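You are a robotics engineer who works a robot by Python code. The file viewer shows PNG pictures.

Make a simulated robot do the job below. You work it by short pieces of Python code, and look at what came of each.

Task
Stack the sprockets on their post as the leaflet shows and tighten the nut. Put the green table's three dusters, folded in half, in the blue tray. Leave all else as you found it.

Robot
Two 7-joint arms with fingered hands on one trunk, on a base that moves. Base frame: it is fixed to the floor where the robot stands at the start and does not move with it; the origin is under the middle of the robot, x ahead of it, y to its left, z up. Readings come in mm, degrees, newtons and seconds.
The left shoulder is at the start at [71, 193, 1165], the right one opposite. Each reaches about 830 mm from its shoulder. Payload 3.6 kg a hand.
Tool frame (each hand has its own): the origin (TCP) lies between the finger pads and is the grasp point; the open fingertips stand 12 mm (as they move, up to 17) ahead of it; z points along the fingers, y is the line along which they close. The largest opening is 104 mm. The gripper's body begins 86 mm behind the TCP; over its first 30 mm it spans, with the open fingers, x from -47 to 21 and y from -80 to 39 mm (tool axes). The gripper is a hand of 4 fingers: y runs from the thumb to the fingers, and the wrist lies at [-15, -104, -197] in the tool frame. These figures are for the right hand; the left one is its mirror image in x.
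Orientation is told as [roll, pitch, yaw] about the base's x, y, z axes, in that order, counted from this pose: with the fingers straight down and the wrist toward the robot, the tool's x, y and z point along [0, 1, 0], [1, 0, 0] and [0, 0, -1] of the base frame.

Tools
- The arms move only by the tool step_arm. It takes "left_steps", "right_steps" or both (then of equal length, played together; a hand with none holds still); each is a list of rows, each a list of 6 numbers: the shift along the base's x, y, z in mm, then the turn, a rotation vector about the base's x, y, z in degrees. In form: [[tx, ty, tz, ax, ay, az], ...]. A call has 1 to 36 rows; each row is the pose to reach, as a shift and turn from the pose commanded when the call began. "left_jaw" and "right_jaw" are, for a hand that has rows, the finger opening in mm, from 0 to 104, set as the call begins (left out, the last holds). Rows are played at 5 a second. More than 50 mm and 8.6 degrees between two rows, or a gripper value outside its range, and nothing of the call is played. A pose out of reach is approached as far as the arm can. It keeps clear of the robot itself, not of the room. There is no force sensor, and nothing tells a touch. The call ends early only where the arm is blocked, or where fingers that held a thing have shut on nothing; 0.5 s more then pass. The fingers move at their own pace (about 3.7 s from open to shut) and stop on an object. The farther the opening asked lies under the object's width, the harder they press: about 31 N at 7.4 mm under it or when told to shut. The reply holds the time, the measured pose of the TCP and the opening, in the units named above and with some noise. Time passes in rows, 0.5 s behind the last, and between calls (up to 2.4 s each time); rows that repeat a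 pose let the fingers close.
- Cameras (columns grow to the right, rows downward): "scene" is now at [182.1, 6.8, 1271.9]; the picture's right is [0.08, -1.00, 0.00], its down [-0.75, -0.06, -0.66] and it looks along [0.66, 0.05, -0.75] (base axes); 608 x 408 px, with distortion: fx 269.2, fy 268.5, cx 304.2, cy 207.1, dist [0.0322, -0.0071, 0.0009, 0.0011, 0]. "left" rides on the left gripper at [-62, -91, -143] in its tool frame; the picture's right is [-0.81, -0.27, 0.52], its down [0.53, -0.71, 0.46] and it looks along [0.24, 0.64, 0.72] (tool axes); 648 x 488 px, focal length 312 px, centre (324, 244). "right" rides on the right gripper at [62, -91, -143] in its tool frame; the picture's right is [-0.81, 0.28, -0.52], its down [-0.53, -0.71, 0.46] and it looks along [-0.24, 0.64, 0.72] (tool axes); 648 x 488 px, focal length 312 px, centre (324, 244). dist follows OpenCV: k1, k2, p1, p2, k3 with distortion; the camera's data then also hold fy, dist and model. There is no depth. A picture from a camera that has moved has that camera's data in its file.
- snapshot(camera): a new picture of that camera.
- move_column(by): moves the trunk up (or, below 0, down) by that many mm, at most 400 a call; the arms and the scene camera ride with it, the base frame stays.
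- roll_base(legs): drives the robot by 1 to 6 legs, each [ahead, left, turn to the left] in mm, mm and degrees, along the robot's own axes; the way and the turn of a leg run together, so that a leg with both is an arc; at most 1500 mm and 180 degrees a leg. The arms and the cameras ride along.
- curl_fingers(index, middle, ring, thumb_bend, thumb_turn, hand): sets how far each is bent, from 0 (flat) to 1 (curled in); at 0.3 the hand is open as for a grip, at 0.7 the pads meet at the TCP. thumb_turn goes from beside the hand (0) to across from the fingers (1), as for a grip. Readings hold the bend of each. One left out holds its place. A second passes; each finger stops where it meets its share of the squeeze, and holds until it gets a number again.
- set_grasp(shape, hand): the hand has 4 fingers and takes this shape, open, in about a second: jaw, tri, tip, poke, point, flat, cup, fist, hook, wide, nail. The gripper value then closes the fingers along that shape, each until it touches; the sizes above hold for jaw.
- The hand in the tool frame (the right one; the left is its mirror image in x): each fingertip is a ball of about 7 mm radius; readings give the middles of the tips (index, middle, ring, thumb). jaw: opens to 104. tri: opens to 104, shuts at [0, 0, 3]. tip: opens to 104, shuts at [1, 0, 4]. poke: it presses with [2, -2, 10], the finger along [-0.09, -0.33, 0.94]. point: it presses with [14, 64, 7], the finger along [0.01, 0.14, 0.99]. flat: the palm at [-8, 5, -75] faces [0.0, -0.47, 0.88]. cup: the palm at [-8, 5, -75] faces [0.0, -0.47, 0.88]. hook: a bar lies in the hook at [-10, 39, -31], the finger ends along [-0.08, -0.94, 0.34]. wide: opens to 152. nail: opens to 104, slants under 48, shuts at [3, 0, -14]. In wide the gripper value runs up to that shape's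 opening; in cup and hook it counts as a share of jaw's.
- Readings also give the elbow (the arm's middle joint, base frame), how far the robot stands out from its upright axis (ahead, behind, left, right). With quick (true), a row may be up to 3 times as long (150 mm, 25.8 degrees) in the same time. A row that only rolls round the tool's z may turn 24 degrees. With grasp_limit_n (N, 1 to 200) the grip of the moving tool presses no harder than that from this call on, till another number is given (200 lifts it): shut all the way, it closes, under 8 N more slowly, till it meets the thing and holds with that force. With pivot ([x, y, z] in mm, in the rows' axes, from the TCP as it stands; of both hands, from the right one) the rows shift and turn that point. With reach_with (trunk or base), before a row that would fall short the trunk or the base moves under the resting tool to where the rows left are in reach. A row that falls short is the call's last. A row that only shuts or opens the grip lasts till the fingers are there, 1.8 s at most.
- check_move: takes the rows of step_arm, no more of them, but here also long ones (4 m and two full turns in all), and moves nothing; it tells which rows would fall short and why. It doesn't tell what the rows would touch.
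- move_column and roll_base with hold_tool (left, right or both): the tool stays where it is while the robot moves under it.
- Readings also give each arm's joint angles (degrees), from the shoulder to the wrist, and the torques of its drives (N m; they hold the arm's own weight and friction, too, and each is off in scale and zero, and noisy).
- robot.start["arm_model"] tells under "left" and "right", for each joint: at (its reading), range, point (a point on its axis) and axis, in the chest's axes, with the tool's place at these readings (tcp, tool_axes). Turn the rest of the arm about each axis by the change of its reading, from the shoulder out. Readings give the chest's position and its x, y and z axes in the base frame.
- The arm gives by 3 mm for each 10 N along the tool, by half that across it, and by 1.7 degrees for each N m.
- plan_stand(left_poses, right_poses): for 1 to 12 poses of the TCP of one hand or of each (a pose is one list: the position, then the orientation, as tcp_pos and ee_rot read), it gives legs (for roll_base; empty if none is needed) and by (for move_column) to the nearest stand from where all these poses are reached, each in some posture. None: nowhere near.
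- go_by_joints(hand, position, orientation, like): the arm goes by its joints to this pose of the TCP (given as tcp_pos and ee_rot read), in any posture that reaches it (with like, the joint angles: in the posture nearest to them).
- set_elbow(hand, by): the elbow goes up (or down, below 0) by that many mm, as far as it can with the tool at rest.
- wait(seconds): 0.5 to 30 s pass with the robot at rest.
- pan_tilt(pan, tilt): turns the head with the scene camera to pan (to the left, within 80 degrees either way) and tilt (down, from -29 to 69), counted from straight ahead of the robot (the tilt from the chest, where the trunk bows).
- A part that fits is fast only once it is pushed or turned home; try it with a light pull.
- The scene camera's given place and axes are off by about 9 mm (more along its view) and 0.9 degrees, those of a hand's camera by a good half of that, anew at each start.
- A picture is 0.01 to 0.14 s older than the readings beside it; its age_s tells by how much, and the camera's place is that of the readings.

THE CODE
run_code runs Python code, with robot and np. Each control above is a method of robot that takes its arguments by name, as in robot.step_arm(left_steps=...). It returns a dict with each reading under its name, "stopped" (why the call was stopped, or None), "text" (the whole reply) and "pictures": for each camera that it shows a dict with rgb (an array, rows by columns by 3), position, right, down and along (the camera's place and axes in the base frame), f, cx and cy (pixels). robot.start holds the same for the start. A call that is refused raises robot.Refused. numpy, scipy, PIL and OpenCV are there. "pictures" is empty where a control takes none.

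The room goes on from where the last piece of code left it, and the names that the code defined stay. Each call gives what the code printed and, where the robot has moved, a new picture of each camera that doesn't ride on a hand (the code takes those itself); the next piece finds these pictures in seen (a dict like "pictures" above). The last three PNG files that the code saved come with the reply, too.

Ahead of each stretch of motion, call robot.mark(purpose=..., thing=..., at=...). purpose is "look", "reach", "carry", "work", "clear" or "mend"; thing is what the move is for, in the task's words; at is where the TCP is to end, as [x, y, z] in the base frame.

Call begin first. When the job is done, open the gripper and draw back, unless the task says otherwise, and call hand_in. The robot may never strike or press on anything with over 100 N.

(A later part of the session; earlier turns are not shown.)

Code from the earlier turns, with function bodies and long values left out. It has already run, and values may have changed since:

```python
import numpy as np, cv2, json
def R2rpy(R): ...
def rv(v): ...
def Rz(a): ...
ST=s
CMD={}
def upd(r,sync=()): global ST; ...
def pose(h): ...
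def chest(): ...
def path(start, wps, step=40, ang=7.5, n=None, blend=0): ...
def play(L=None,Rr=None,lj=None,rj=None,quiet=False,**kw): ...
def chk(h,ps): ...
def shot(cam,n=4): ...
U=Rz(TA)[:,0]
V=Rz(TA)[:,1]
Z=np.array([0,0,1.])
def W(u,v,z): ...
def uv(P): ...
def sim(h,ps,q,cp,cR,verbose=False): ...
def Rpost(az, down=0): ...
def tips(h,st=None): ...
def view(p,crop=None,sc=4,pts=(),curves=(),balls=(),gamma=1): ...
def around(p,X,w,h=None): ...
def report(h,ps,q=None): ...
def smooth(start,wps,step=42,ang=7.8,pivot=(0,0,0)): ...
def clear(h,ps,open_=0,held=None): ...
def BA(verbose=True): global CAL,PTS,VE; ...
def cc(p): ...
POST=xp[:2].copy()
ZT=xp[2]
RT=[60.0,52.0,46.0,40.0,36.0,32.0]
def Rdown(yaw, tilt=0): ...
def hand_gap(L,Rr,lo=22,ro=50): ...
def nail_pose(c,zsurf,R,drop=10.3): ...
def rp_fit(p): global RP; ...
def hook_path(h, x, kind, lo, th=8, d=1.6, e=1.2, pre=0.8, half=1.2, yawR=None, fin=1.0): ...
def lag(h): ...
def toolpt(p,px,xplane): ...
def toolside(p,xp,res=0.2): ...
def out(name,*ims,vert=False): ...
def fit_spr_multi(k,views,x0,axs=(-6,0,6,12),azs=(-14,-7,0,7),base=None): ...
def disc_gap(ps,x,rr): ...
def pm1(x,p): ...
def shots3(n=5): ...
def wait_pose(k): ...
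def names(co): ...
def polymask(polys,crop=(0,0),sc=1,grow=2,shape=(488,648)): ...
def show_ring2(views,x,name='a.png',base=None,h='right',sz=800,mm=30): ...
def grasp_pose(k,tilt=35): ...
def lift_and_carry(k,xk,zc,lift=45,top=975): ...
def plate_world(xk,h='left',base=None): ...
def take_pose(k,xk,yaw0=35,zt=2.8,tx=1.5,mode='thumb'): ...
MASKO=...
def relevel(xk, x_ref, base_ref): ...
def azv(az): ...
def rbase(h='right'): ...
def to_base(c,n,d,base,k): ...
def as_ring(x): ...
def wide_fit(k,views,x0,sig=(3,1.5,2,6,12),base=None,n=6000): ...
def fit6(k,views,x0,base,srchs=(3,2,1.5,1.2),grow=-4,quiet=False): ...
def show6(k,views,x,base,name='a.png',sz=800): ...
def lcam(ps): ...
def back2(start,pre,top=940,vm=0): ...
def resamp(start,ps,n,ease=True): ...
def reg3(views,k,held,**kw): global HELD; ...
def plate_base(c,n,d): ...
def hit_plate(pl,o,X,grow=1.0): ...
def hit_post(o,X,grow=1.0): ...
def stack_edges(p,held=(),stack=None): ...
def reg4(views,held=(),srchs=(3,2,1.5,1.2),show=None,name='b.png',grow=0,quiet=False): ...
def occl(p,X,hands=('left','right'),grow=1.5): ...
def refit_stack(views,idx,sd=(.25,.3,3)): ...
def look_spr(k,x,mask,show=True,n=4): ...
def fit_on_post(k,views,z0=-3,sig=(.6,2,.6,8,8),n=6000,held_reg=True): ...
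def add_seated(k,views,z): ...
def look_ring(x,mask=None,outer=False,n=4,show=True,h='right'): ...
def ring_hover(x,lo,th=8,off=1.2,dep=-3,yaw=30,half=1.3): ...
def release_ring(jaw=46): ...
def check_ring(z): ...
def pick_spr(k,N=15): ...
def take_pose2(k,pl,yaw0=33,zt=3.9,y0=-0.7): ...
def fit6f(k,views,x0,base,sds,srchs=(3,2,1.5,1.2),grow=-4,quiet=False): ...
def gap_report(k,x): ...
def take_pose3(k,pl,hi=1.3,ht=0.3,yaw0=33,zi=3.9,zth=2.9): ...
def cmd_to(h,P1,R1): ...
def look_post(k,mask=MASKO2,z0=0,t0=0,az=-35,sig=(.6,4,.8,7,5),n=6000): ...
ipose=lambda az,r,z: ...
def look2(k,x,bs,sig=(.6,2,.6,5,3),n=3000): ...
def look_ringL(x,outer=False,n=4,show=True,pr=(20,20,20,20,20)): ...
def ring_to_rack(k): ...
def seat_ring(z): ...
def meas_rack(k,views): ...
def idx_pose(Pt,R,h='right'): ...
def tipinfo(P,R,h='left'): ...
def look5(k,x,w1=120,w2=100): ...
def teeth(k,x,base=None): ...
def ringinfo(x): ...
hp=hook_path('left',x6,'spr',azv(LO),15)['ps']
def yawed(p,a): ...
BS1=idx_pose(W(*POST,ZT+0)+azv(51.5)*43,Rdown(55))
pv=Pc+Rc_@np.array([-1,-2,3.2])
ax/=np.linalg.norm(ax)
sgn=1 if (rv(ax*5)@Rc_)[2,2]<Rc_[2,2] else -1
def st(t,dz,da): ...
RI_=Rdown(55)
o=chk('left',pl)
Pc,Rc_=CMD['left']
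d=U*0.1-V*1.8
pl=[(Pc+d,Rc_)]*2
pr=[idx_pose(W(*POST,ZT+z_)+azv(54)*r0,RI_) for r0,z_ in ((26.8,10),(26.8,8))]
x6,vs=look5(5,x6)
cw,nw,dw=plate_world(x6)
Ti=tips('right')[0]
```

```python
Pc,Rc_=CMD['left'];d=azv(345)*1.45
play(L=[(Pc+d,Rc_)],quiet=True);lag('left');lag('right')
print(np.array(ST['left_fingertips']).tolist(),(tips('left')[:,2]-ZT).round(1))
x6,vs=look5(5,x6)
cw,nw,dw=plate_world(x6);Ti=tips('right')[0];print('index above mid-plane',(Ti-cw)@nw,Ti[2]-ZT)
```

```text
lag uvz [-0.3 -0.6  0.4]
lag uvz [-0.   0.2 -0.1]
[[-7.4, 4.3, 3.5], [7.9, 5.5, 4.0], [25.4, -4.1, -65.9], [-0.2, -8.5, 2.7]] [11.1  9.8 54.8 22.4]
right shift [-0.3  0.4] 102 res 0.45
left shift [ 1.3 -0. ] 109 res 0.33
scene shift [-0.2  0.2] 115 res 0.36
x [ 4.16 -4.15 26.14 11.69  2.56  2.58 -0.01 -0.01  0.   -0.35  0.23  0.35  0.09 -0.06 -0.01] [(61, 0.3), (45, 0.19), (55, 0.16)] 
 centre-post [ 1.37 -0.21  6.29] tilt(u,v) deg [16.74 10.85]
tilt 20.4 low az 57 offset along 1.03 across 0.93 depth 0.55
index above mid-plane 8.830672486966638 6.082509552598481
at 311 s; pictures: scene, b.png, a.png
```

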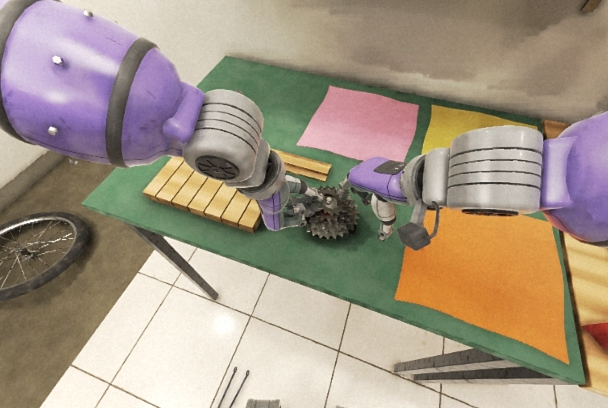

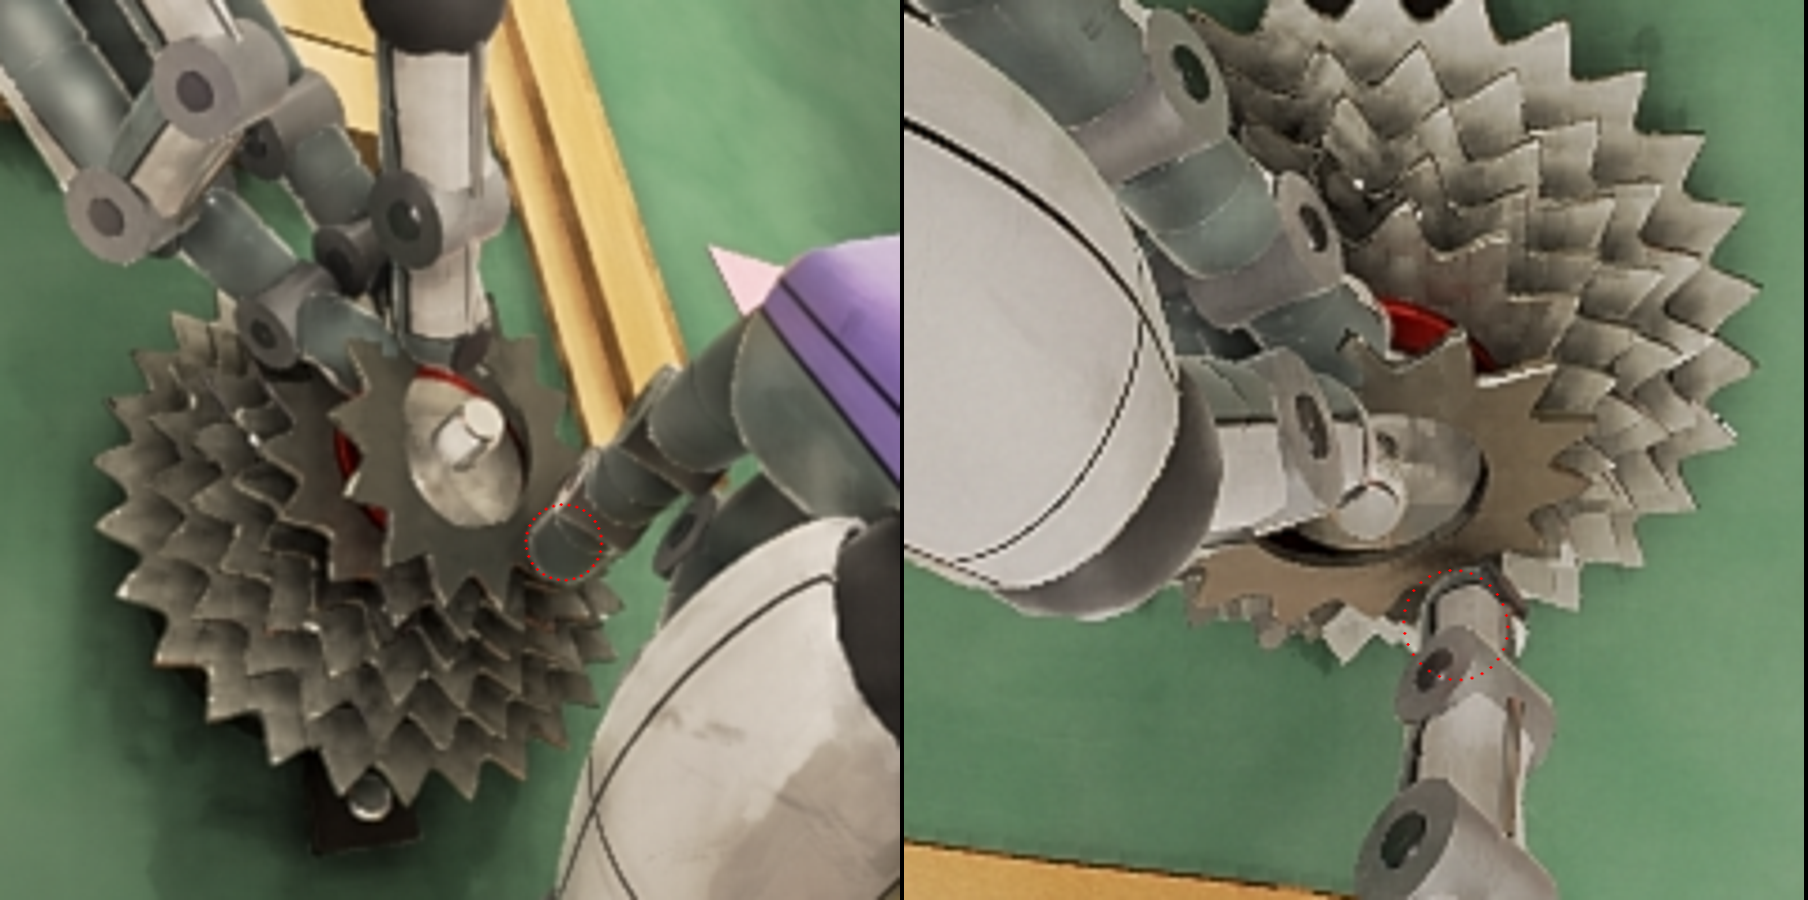

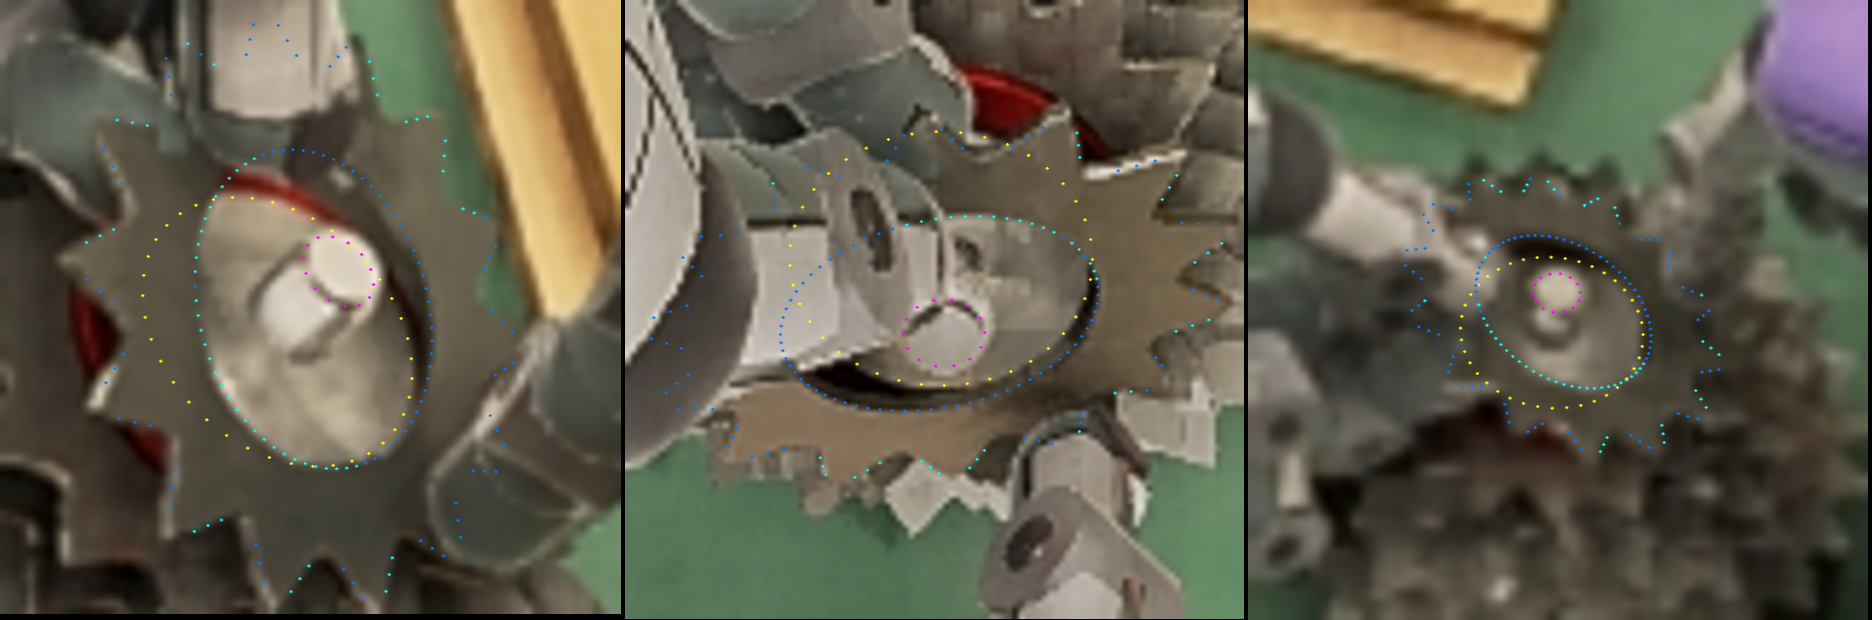

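```python
print(ST['right_fingertips'])
Pc,Rc_=CMD['left'];d=azv(345)*1.15
Pr,Rr_=CMD['right']
play(L=[(Pc+d,Rc_)]*3,Rr=[(Pr,Rr_),(Pr-Z*.5,Rr_),(Pr-Z*2.2,Rr_)],quiet=True);lag('left');lag('right')
print(np.array(ST['left_fingertips']).tolist(),(tips('left')[:,2]-ZT).round(1),ST['right_fingertips'][0])
x6,vs=look5(5,x6)
cw,nw,dw=plate_world(x6);Ti=tips('right')[0];print('index above mid-plane',(Ti-cw)@nw,Ti[2]-ZT)
```

```text
[[-0.1, 46.7, 5.3], [-9.0, -4.1, -46.2], [-24.1, -7.3, -55.1], [0.2, -47.7, 2.8]]
lag uvz [-0.3 -0.9  0.6]
lag uvz [-0.   0.2  1. ]
[[-8.2, 3.3, 5.0], [7.9, 5.5, 4.0], [25.4, -4.1, -65.9], [-0.8, -7.6, 3.6]] [11.4 10.  54.9 21.3] [0.3, 47.1, 4.3]
right shift [0.1 0.2] 110 res 0.44
left shift [ 1.5 -0.3] 112 res 0.35
scene shift [-0.   0.1] 115 res 0.38
x [ 4.12 -3.52 26.32 10.89  1.65  3.32 -0.   -0.03  0.01 -0.18 -0.03  0.54  0.22  0.06 -0.02] [(57, 0.19), (47, 0.15), (53, 0.17)] 
 centre-post [0.92 0.48 5.89] tilt(u,v) deg [16.65 11.97]
tilt 21.0 low az 54 offset along 1.02 across 0.15 depth 1.11
index above mid-plane 9.34492648588281 6.145543084638916
at 312 s; pictures: scene, b.png, a.png
```

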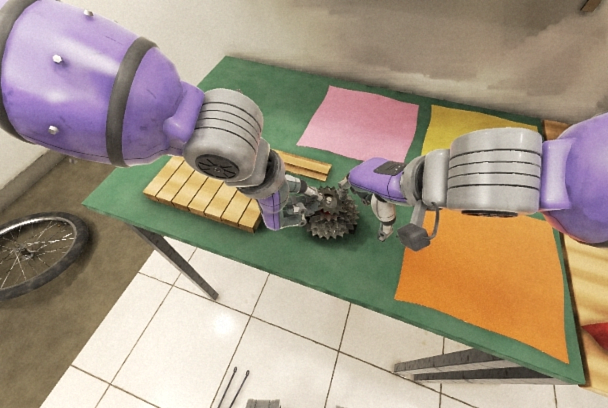

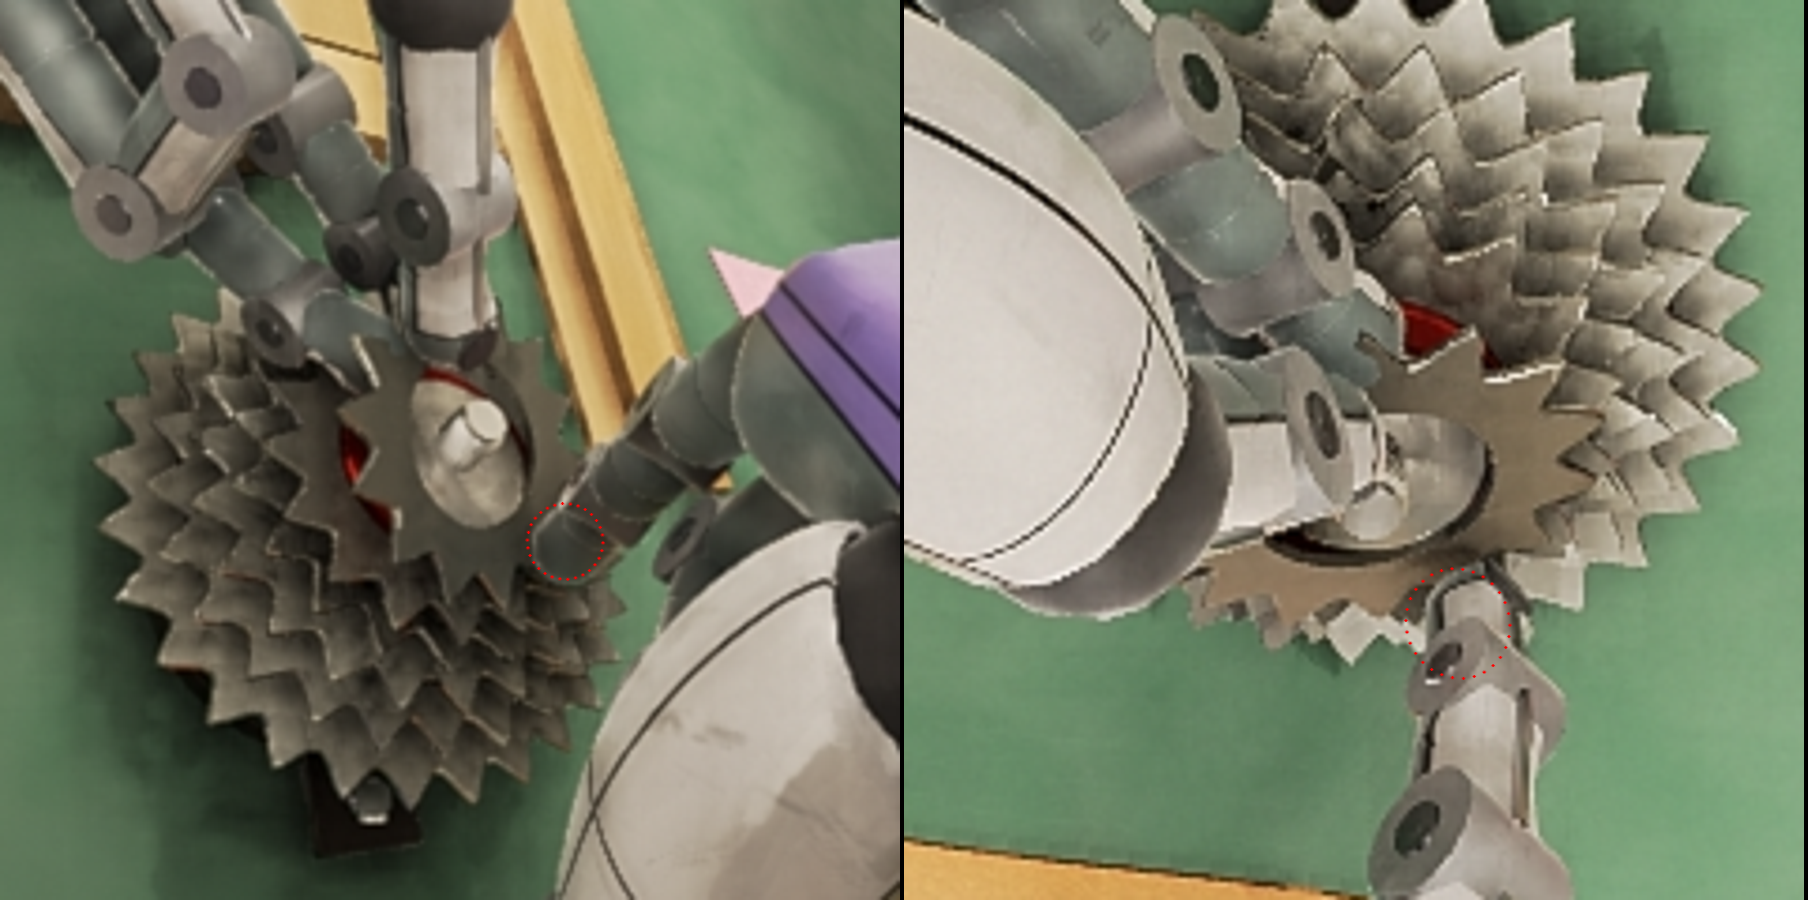

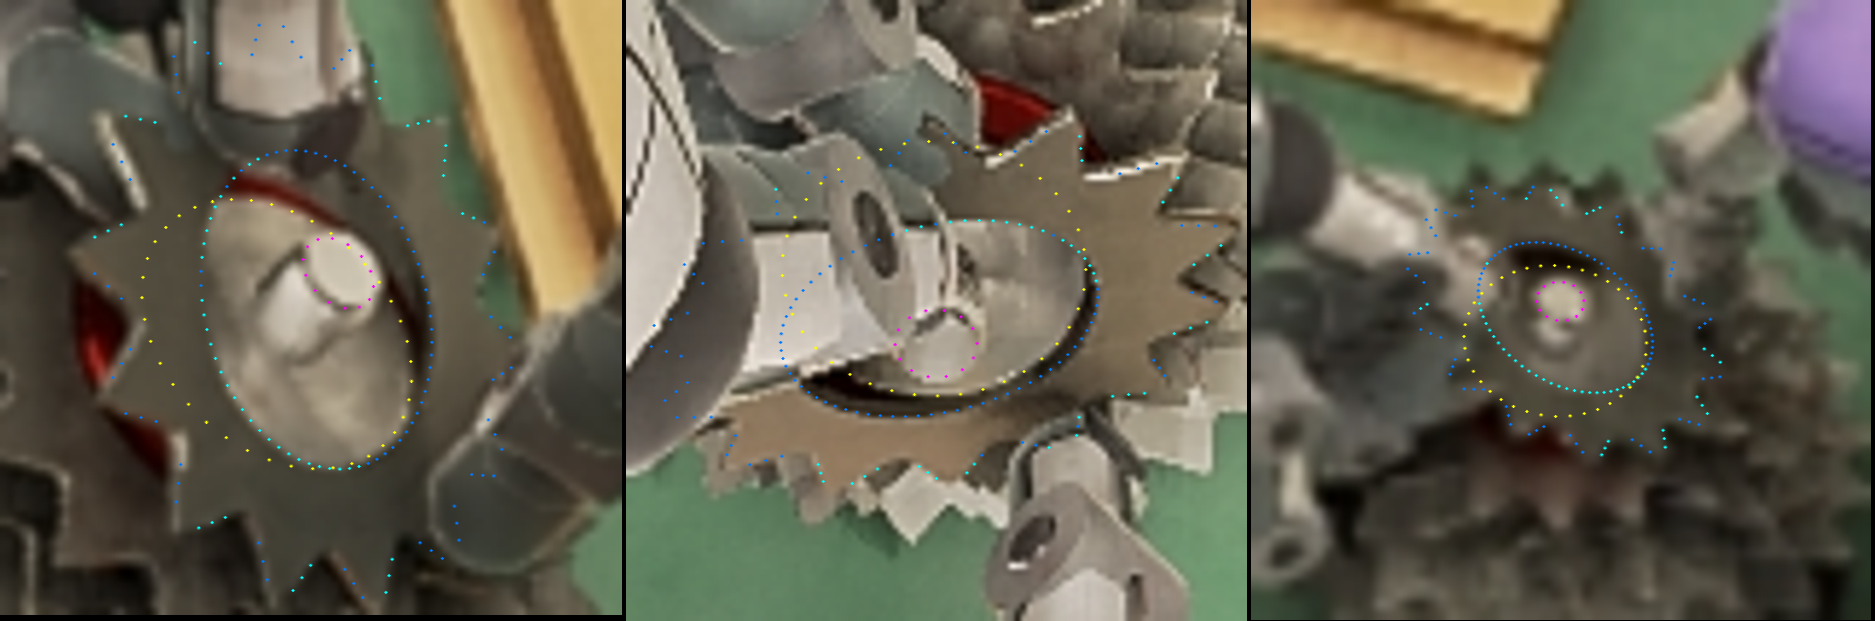

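```python
Pc,Rc_=CMD['left'];w=azv(232)
pl=[(Pc+Z*.5,Rc_),(Pc+Z*3.5,Rc_),(Pc+Z*6.5+w*2,Rc_),(Pc+Z*9+w*14,Rc_),(Pc+Z*20+azv(240)*48,Rc_),(Pc+Z*32+azv(250)*84,Rc_)]
o=chk('left',pl);assert 'every row' in o['text']
robot.mark(purpose='clear',thing='sprocket 6',at=pl[-1][0].round(1).tolist())
play(L=pl,lj=13,quiet=True);lag('right')
a=shot('right',3);c=shot('left',3);b=shot('scene',3);a['mask']=MASKO
out('b.png',*[view(cc(p),around(cc(p),W(*POST,ZT),w_),450/w_) for p,w_ in ((a,90),(c,60))])
bs=(W(*POST,ZT+5),Rpost(54))
xw=wide_fit(5,[a,c],np.r_[0,0,1,-17,0,0,RT[5],8.54,16.19],sig=(.6,2.5,.8,5,3),base=bs,n=2000)
reg4([a,c,b],[(5,)+plate_world(xw,base=bs)]);xp=fit6f(5,[a,c,b],xw,bs,[.1,.5,.3],srchs=(2,1.5,1.2));show6(5,[a,c,b],xp,bs,sz=600)
```

```text
every row is in reach
left fingertips at the last pose, as now bent (base frame): [[753.0, -139.0, 903.0], [760.0, -153.0, 903.0], [723.0, -197.0, 948.0], [760.0, -142.0, 914.0]]
lag uvz [-0.1  0.2  0.8]
-22.99 [ -0.2   0.9   1.1 -16.5  -6.3  -0.1]
-22.99 [ -0.2   0.9   1.2 -16.5  -6.3  25.7]
-22.99 [ -0.2   0.9   1.1 -16.5  -6.3  25.7]
right shift [-0.2  0.3] 133 res 0.37
left shift [1.2 0.8] 133 res 0.47
scene shift [-0.2  0.2] 233 res 0.34
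x [ -0.33   0.9    0.72 -16.32  -6.38  -0.17  -0.03  -0.02   0.01   0.06   0.18   0.04   0.24  -0.17  -0.02] [(67, 0.13), (78, 0.17), (76, 0.18)] 
 centre-post [0.39 0.69 4.1 ] tilt(u,v) deg [ 9.31 14.52]
at 315 s; pictures: scene, b.png, a.png
```

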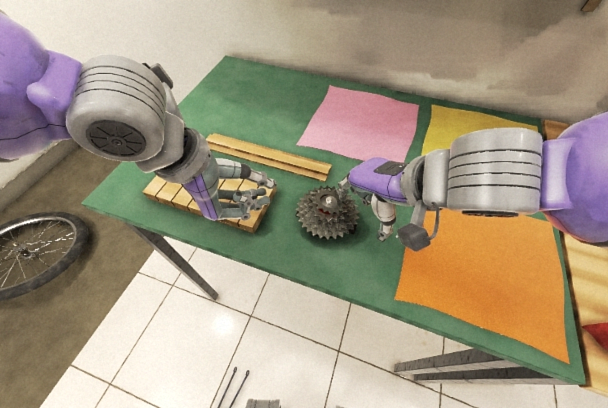

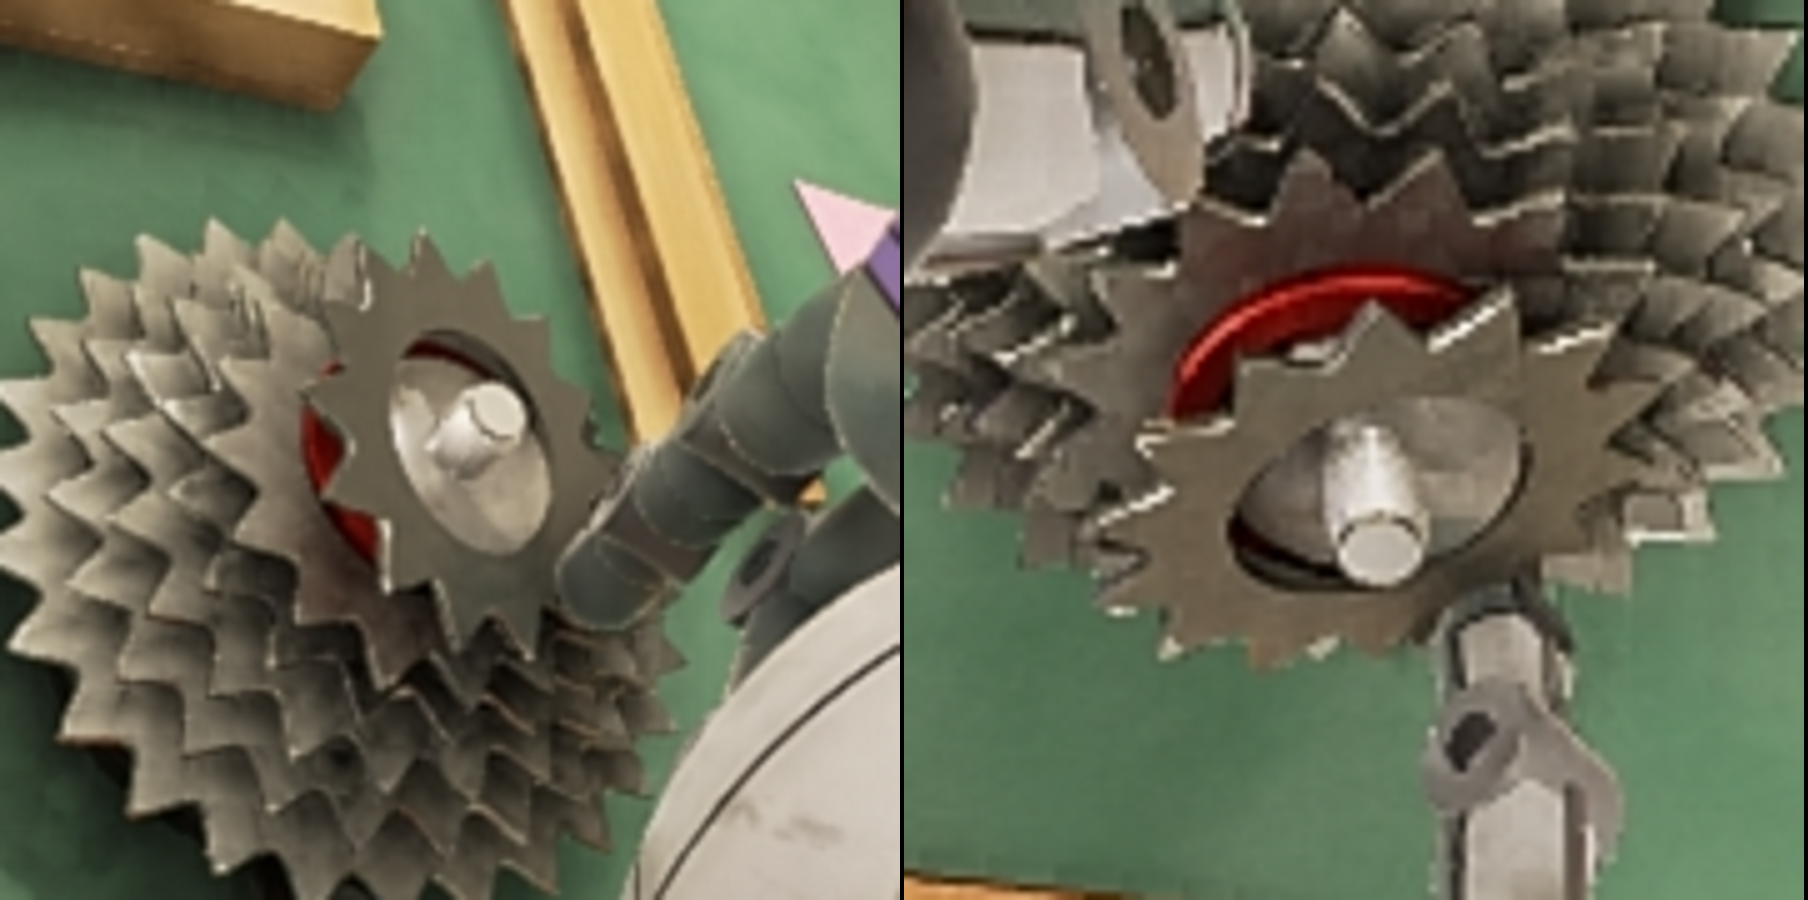

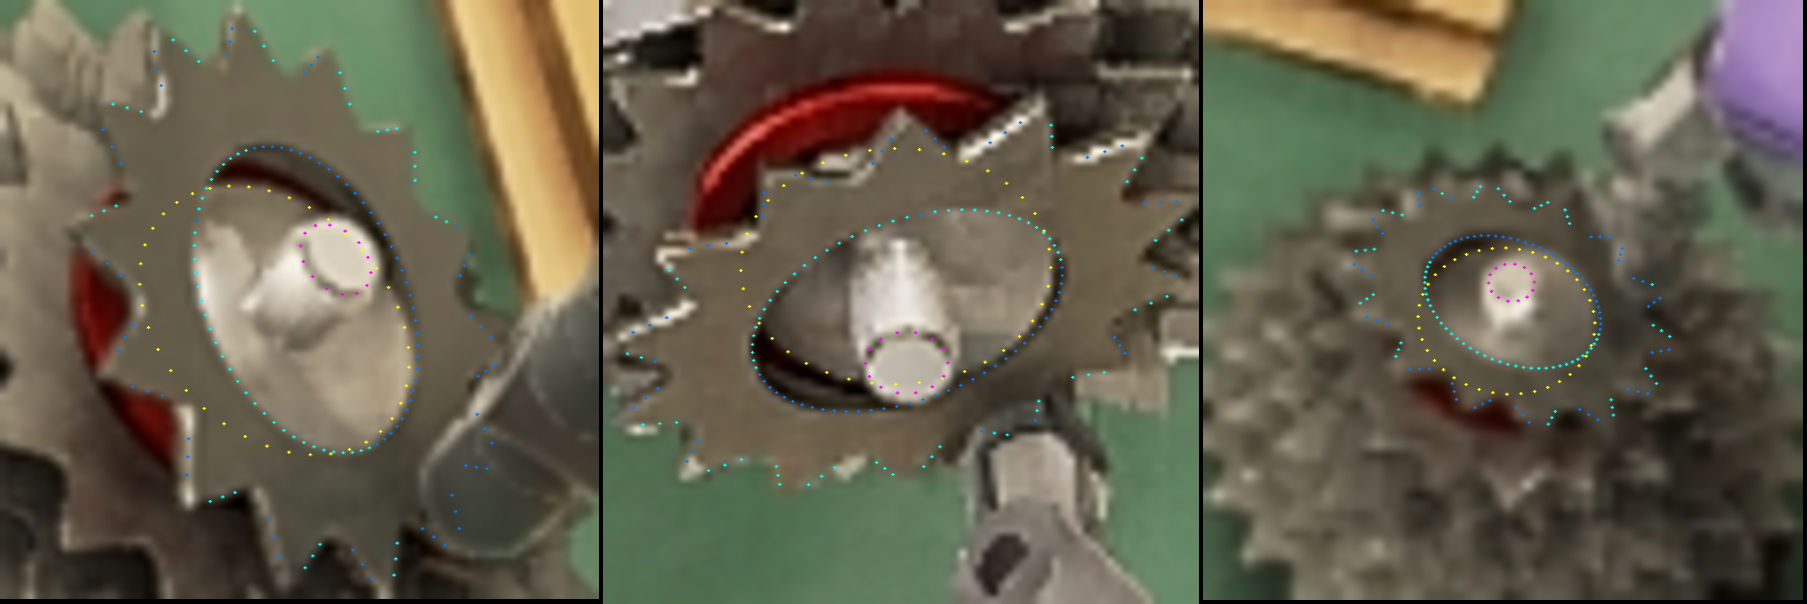

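```python
Pr,Rr_=CMD['right'];w=-azv(40)
pr=[(Pr+Z*z_+w*i_,Rr_) for z_,i_ in ((1.8,.3),(3.4,.7),(5.2,1.),(9,1.),(18,-2))]
robot.mark(purpose='clear',thing='sprocket 6',at=pr[-1][0].round(1).tolist())
play(Rr=pr,quiet=True)
a=shot('right',3);c=shot('left',3);b=shot('scene',3);a['mask']=MASKO
out('a.png',*[view(cc(p),around(cc(p),W(*POST,ZT),w_),450/w_) for p,w_ in ((a,90),(c,60))])
add_seated(5,[a,c,b],-1.2)
```

```text
-39.41 [-0.2  0.2  0.  -0.5 -0.7  3.1]
-39.41 [-0.2  0.2  0.  -0.5 -0.7  3.1]
-39.41 [-0.2  0.2  0.  -0.5 -0.7  3.1]
right shift [-0.8  0.6] 182 res 0.27
left shift [ 0.8 -0.1] 127 res 0.27
scene shift [-0.2  0.2] 246 res 0.32
part 5 [-0.2 -0.2 -1.3] [-0.2  0.1 -0.2 -0.1] [np.int64(43), np.int64(38), np.int64(36)]
right shift [-0.7  0.7] 179 res 0.22
left shift [ 0.9 -0. ] 134 res 0.23
scene shift [-0.2  0.2] 249 res 0.30
x [ 0.04 -0.55 -0.04 -1.77 -0.06 -0.14] [(77, 0.24), (82, 0.29), (81, 0.16)] sd [0.04 0.05 0.04 0.14 0.15 0.09] 
 centre-post [-0.15 -0.2  -0.75] tilt(u,v) deg [0.03 1.77]
at 316 s; pictures: scene, a.png, b.png
```

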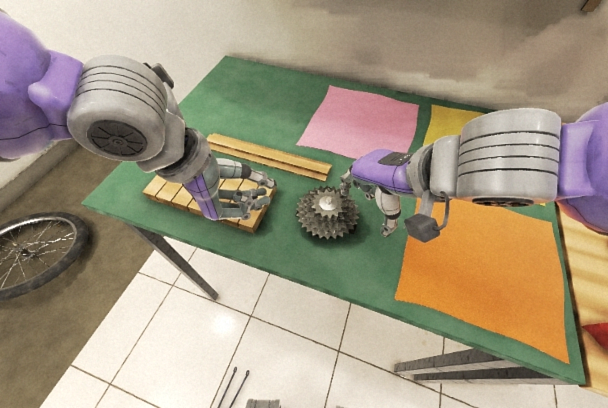

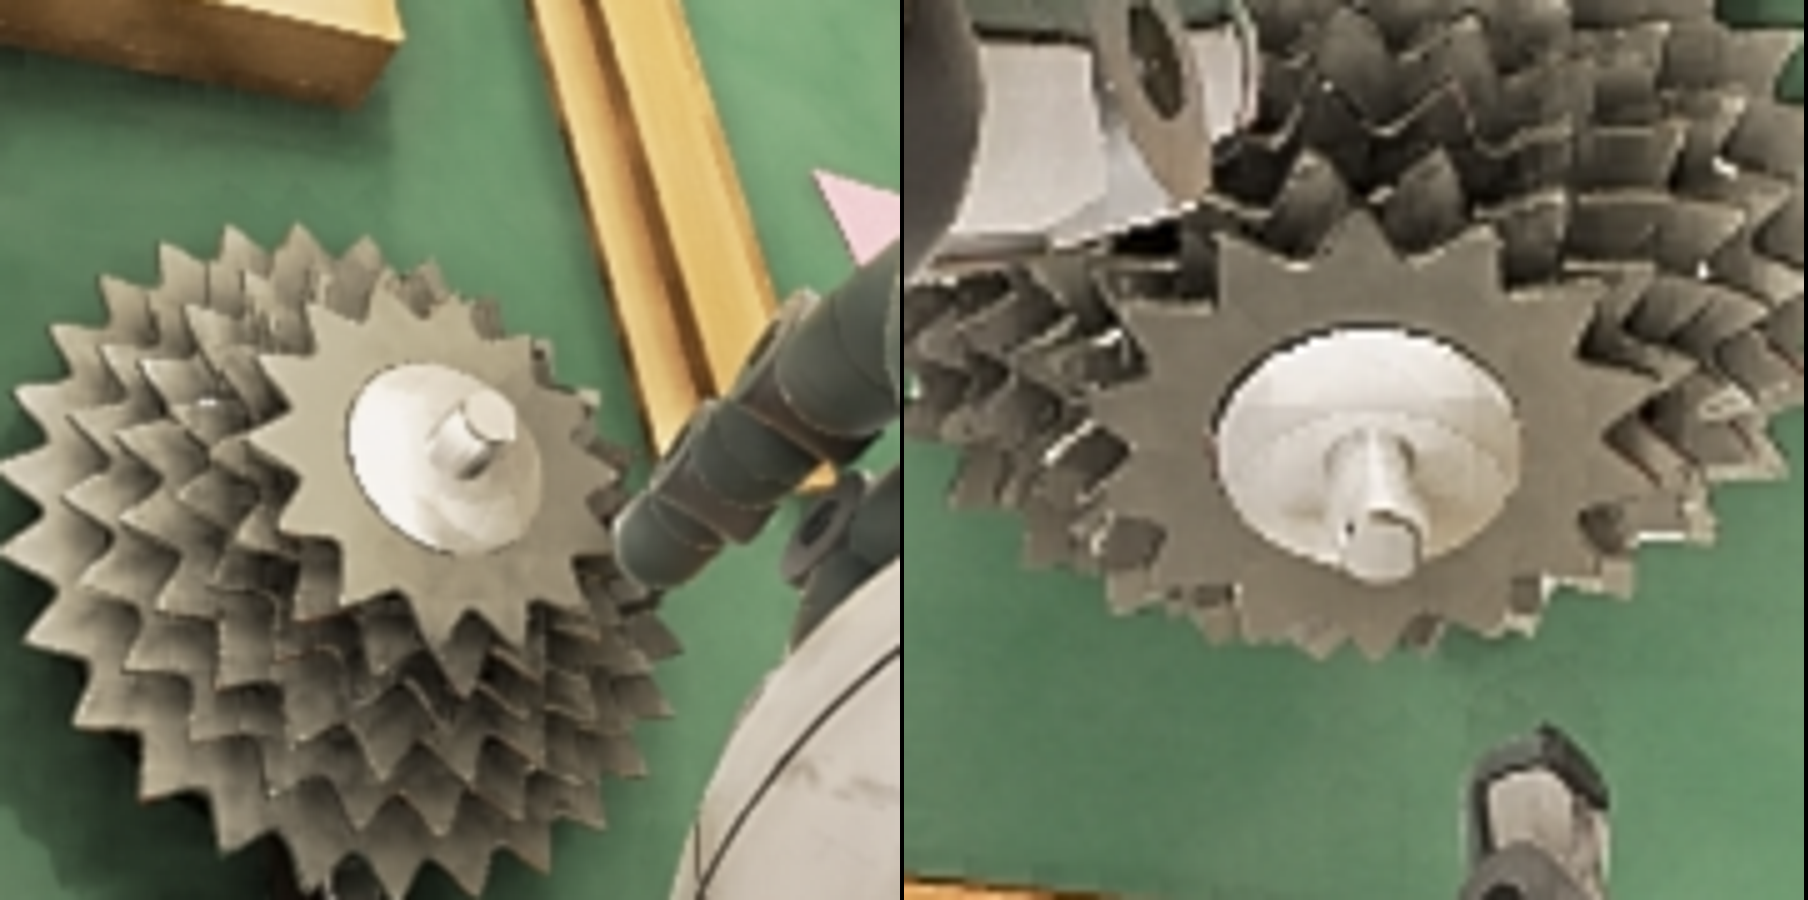

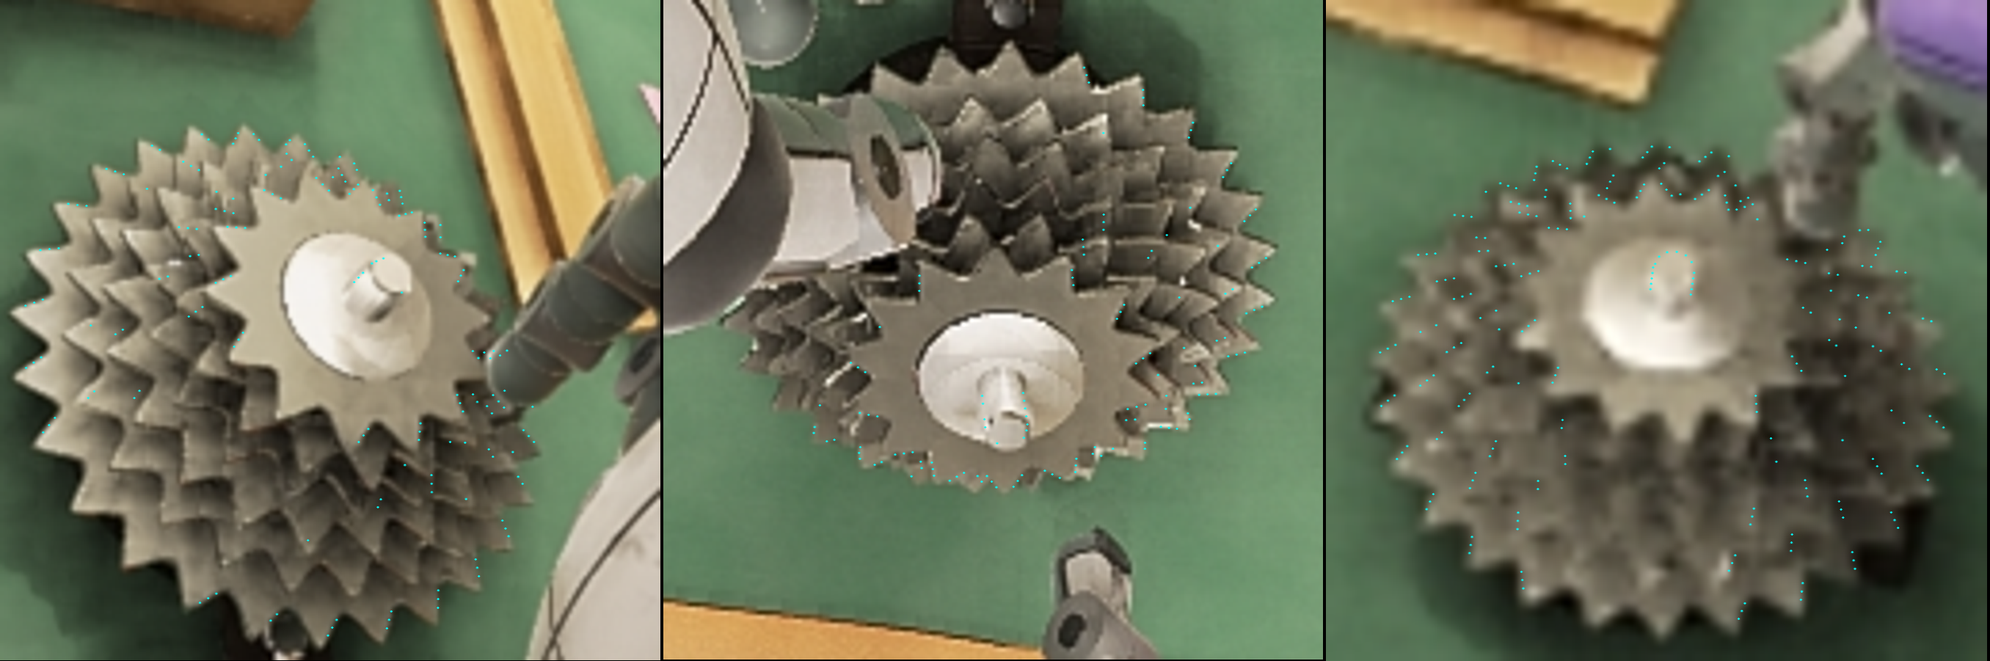

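```python
print({k:v for k,v in ST.items() if 'allow' in k})
PN=W(*POST,ZT+22)
for h,y0 in (('right',55),('left',-25)):
    q0=ST[h+'_joint angles'] if h=='right' else [102.4,34.6,-94.7,126.5,33.1,-68.7,53.2]
    start=CMD[h] if h=='right' else (PN,Rdown(-30))
    q,worst,mm,qs,el=sim(h,path(start,[(PN,Rdown(y0))]),q0,*chest())
    for sg in (1,-1):
        qq=q.copy()
        for y in range(y0+sg*20,y0+sg*300,sg*20):
            qq,worst,mm,qs,el=sim(h,[(PN,Rdown(y-sg*15+sg*5*i)) for i in range(4)],qq,*chest())
            print(h,y,'worst %.1f margin %.0f'%(worst,mm),qq.round(0),'elb',uv(el[-1]).round(0))
            if worst>2: break
```

```text
{"right joints allow a turn about the tool's z of": [320.0, -20.0]}
right 75 worst 0.0 margin 20 [ 117.   41. -105.  119. -116.   42. -152.] elb [1252.  -23. 1152.]
right 95 worst 15.1 margin 1 [ 146.   23. -146.  114. -163.   -3. -101.] elb [1172.  -25. 1281.]
right 35 worst 0.0 margin 17 [ 109.   35.  -98.  127. -141.   75. -100.] elb [1219.  -16. 1118.]
right 15 worst 0.0 margin 18 [ 107.   28.  -96.  125. -142.   92.  -82.] elb [1184.  -10. 1105.]
right -5 worst 0.0 margin 8 [ 104.   21.  -93.  120. -139.  107.  -65.] elb [1146.  -11. 1091.]
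right -25 worst 0.0 margin 1 [ 107.   14.  -96.  113. -129.  114.  -46.] elb [1110.   -9. 1104.]
right -45 worst 0.0 margin 1 [ 113.    9. -101.  104. -113.  114.  -26.] elb [1078.   -9. 1133.]
right -65 worst 0.1 margin 1 [ 116.    5. -103.   94. -100.  114.  -11.] elb [1057.  -13. 1144.]
right -85 worst 0.1 margin 1 [ 116.    3. -103.   85.  -90.  114.    3.] elb [1046.  -16. 1146.]
right -105 worst 0.0 margin 1 [ 115.    2. -101.   77.  -81.  114.   16.] elb [1044.  -17. 1140.]
right -125 worst 0.0 margin 1 [113.   3. -98.  71. -75. 113.  30.] elb [1050.  -16. 1131.]
right -145 worst 0.0 margin 3 [111.   6. -95.  68. -69. 109.  45.] elb [1066.  -13. 1124.]
right -165 worst 0.0 margin 7 [110.  11. -93.  70. -64. 102.  61.] elb [1092.   -9. 1118.]
right -185 worst 0.0 margin 15 [109.  17. -91.  75. -62.  92.  77.] elb [1126.   -6. 1114.]
right -205 worst 0.0 margin 25 [108.  24. -90.  83. -62.  81.  94.] elb [1164.   -7. 1112.]
right -225 worst 0.0 margin 38 [108.  31. -90.  92. -65.  67. 112.] elb [1201.  -12. 1113.]
left -5 worst 0.0 margin 19 [101.  31. -89. 125.  37. -81.  76.] elb [ 566. -188. 1081.]
left 15 worst 0.0 margin 17 [ 99.  24. -88. 123.  35. -98.  93.] elb [ 597. -168. 1067.]
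left 35 worst 0.0 margin 2 [  96.   17.  -86.  117.   35. -113.  109.] elb [ 633. -154. 1052.]
left 55 worst 0.0 margin 1 [ 108.   11.  -96.  110.   53. -114.  136.] elb [ 660. -124. 1106.]
left 75 worst 0.0 margin 1 [ 113.    5. -101.  100.   68. -114.  155.] elb [ 688. -111. 1133.]
left 95 worst 0.1 margin 1 [ 115.    1. -102.   90.   80. -114.  169.] elb [ 708. -106. 1144.]
left 115 worst 14.1 margin 1 [ 144.  -19. -142.   81.  131.  -80.  170.] elb [ 814. -122. 1272.]
left -45 worst 0.0 margin 22 [107.  39. -93. 118.  62. -51.  26.] elb [ 535. -209. 1112.]
left -65 worst 0.0 margin 28 [109.  38. -95. 110.  85. -46.  -9.] elb [ 538. -203. 1122.]
left -85 worst 0.0 margin 36 [108.  34. -92. 101. 103. -54. -41.] elb [ 552. -191. 1115.]
left -105 worst 0.0 margin 46 [107.  28. -89.  91. 113. -67. -65.] elb [ 576. -171. 1108.]
left -125 worst 0.0 margin 34 [107.  22. -88.  81. 117. -81. -84.] elb [ 607. -150. 1107.]
left -145 worst 0.0 margin 22 [ 108.   14.  -89.   73.  117.  -93. -102.] elb [ 641. -131. 1110.]
left -165 worst 0.0 margin 13 [ 109.    8.  -92.   67.  115. -102. -118.] elb [ 674. -118. 1115.]
left -185 worst 0.0 margin 5 [ 110.    3.  -94.   65.  110. -110. -135.] elb [ 700. -110. 1121.]
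left -205 worst 0.0 margin 1 [ 112.   -0.  -97.   67.  105. -114. -150.] elb [ 716. -106. 1128.]
left -225 worst 0.0 margin 1 [ 115.   -1. -101.   73.   99. -114. -164.] elb [ 723. -104. 1140.]
left -245 worst 11.2 margin 1 [ 115.    0. -102.   85.   90. -114. -171.] elb [ 715. -105. 1144.]
at 316 s; pictures: none, as the robot has not moved
```

```python
RN=Rdown(65)
NUT=PTS['nut'].copy()
hovN=(NUT+Z*32,RN)
robot.mark(purpose='reach',thing='nut',at=(NUT-Z*3).round(1).tolist())
upd(robot.set_grasp(shape='tri',hand='right'))
Pr,Rr_=CMD['right'];print(uv(Pr))
pr=smooth(CMD['right'],[(W(922,45,897),Rdown(58)),(W(924,120,880),RN),hovN],step=26)
report('right',pr+[(NUT,RN)]);clear('right',pr,100)
o=chk('right',pr);assert 'every row' in o['text']
play(Rr=pr,rj=56,grasp_limit_n=200)
print(np.array(ST['right_fingertips']).tolist())
a=shot('right',4);c=shot('left',4);b=shot('scene',4)
out('b.png',*[view(cc(p),around(cc(p),NUT-Z*10,w_),300/w_) for p,w_ in ((a,60),(c,35),(b,22))])
```

```text
[928.   -9.2 888.5]
n 8 worst 3.8 margin 1 q [ 128.   35. -132.   92.  -90.   16. -171.] maxdq 22.0 elb [1226.  -14. 1190.] min elb z 1148.0
clear hand-rack 137 hand-table 42 hand-post 32 | disc-rack 999 disc-post 999
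right hand would fall short: row 7 (row 7: joint 7 at its end (1 is at the shoulder); short by 21.0 mm and 0.0 degrees; another posture of the arm reaches the last pose; with reach_with the robot looks for a place from which the rows are in reach)
right fingertips at the last pose, as now bent (base frame): [[884.0, 31.0, 849.0], [896.0, 44.0, 849.0], [954.0, 25.0, 908.0], [984.0, -24.0, 851.0]]
Traceback (most recent call last):
  File "code213", line 9, in <module>
    o=chk('right',pr);assert 'every row' in o['text']
                             ^^^^^^^^^^^^^^^^^^^^^^^^
AssertionError
at 317 s; pictures: scene
```

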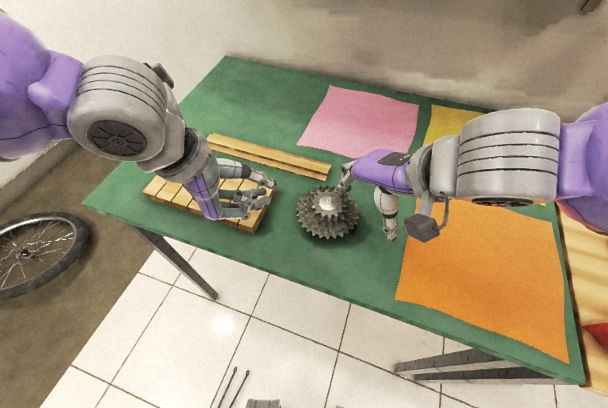

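```python
RN=Rdown(35)
hovN=(NUT+Z*32,RN)
pr=smooth(CMD['right'],[(W(922,45,897),Rdown(48)),(W(924,120,880),Rdown(37)),hovN],step=26)
report('right',pr+[(NUT,RN)]);clear('right',pr,100)
o=chk('right',pr+[(NUT,RN)]);assert 'every row' in o['text']
play(Rr=pr,rj=56,grasp_limit_n=200)
print(np.array(ST['right_fingertips']).tolist())
a=shot('right',4);c=shot('left',4);b=shot('scene',4)
out('b.png',*[view(cc(p),around(cc(p),NUT-Z*10,w_),300/w_) for p,w_ in ((a,60),(c,35),(b,22))])
```

```text
n 8 worst 0.0 margin 15 q [ 107.   42. -102.  101. -135.   48. -122.] maxdq 5.0 elb [1256.  -29. 1109.] min elb z 1109.0
clear hand-rack 139 hand-table 42 hand-post 35 | disc-rack 999 disc-post 999
every row is in reach
right fingertips at the last pose, as now bent (base frame): [[902.0, 54.0, 817.0], [919.0, 59.0, 817.0], [960.0, 13.0, 876.0], [961.0, -44.0, 819.0]]
t 319.0 stopped None base [899.9, -566.1, 96.8] chest [895.0, -510.0, 1174.5]
right [934.0, 8.8, 853.0] [0.1, 0.1, 116.9] w 54.2 q [110.3, 42.7, -100.3, 103.2, -130.6, 51.2, -123.6] elb [1244.0, -204.0, 1125.0]
[[7.4, 34.4, 4.6], [-8.8, 35.0, 3.7], [-24.1, -7.3, -55.1], [0.7, -35.7, 3.5]]
at 319 s; pictures: scene, b.png
```

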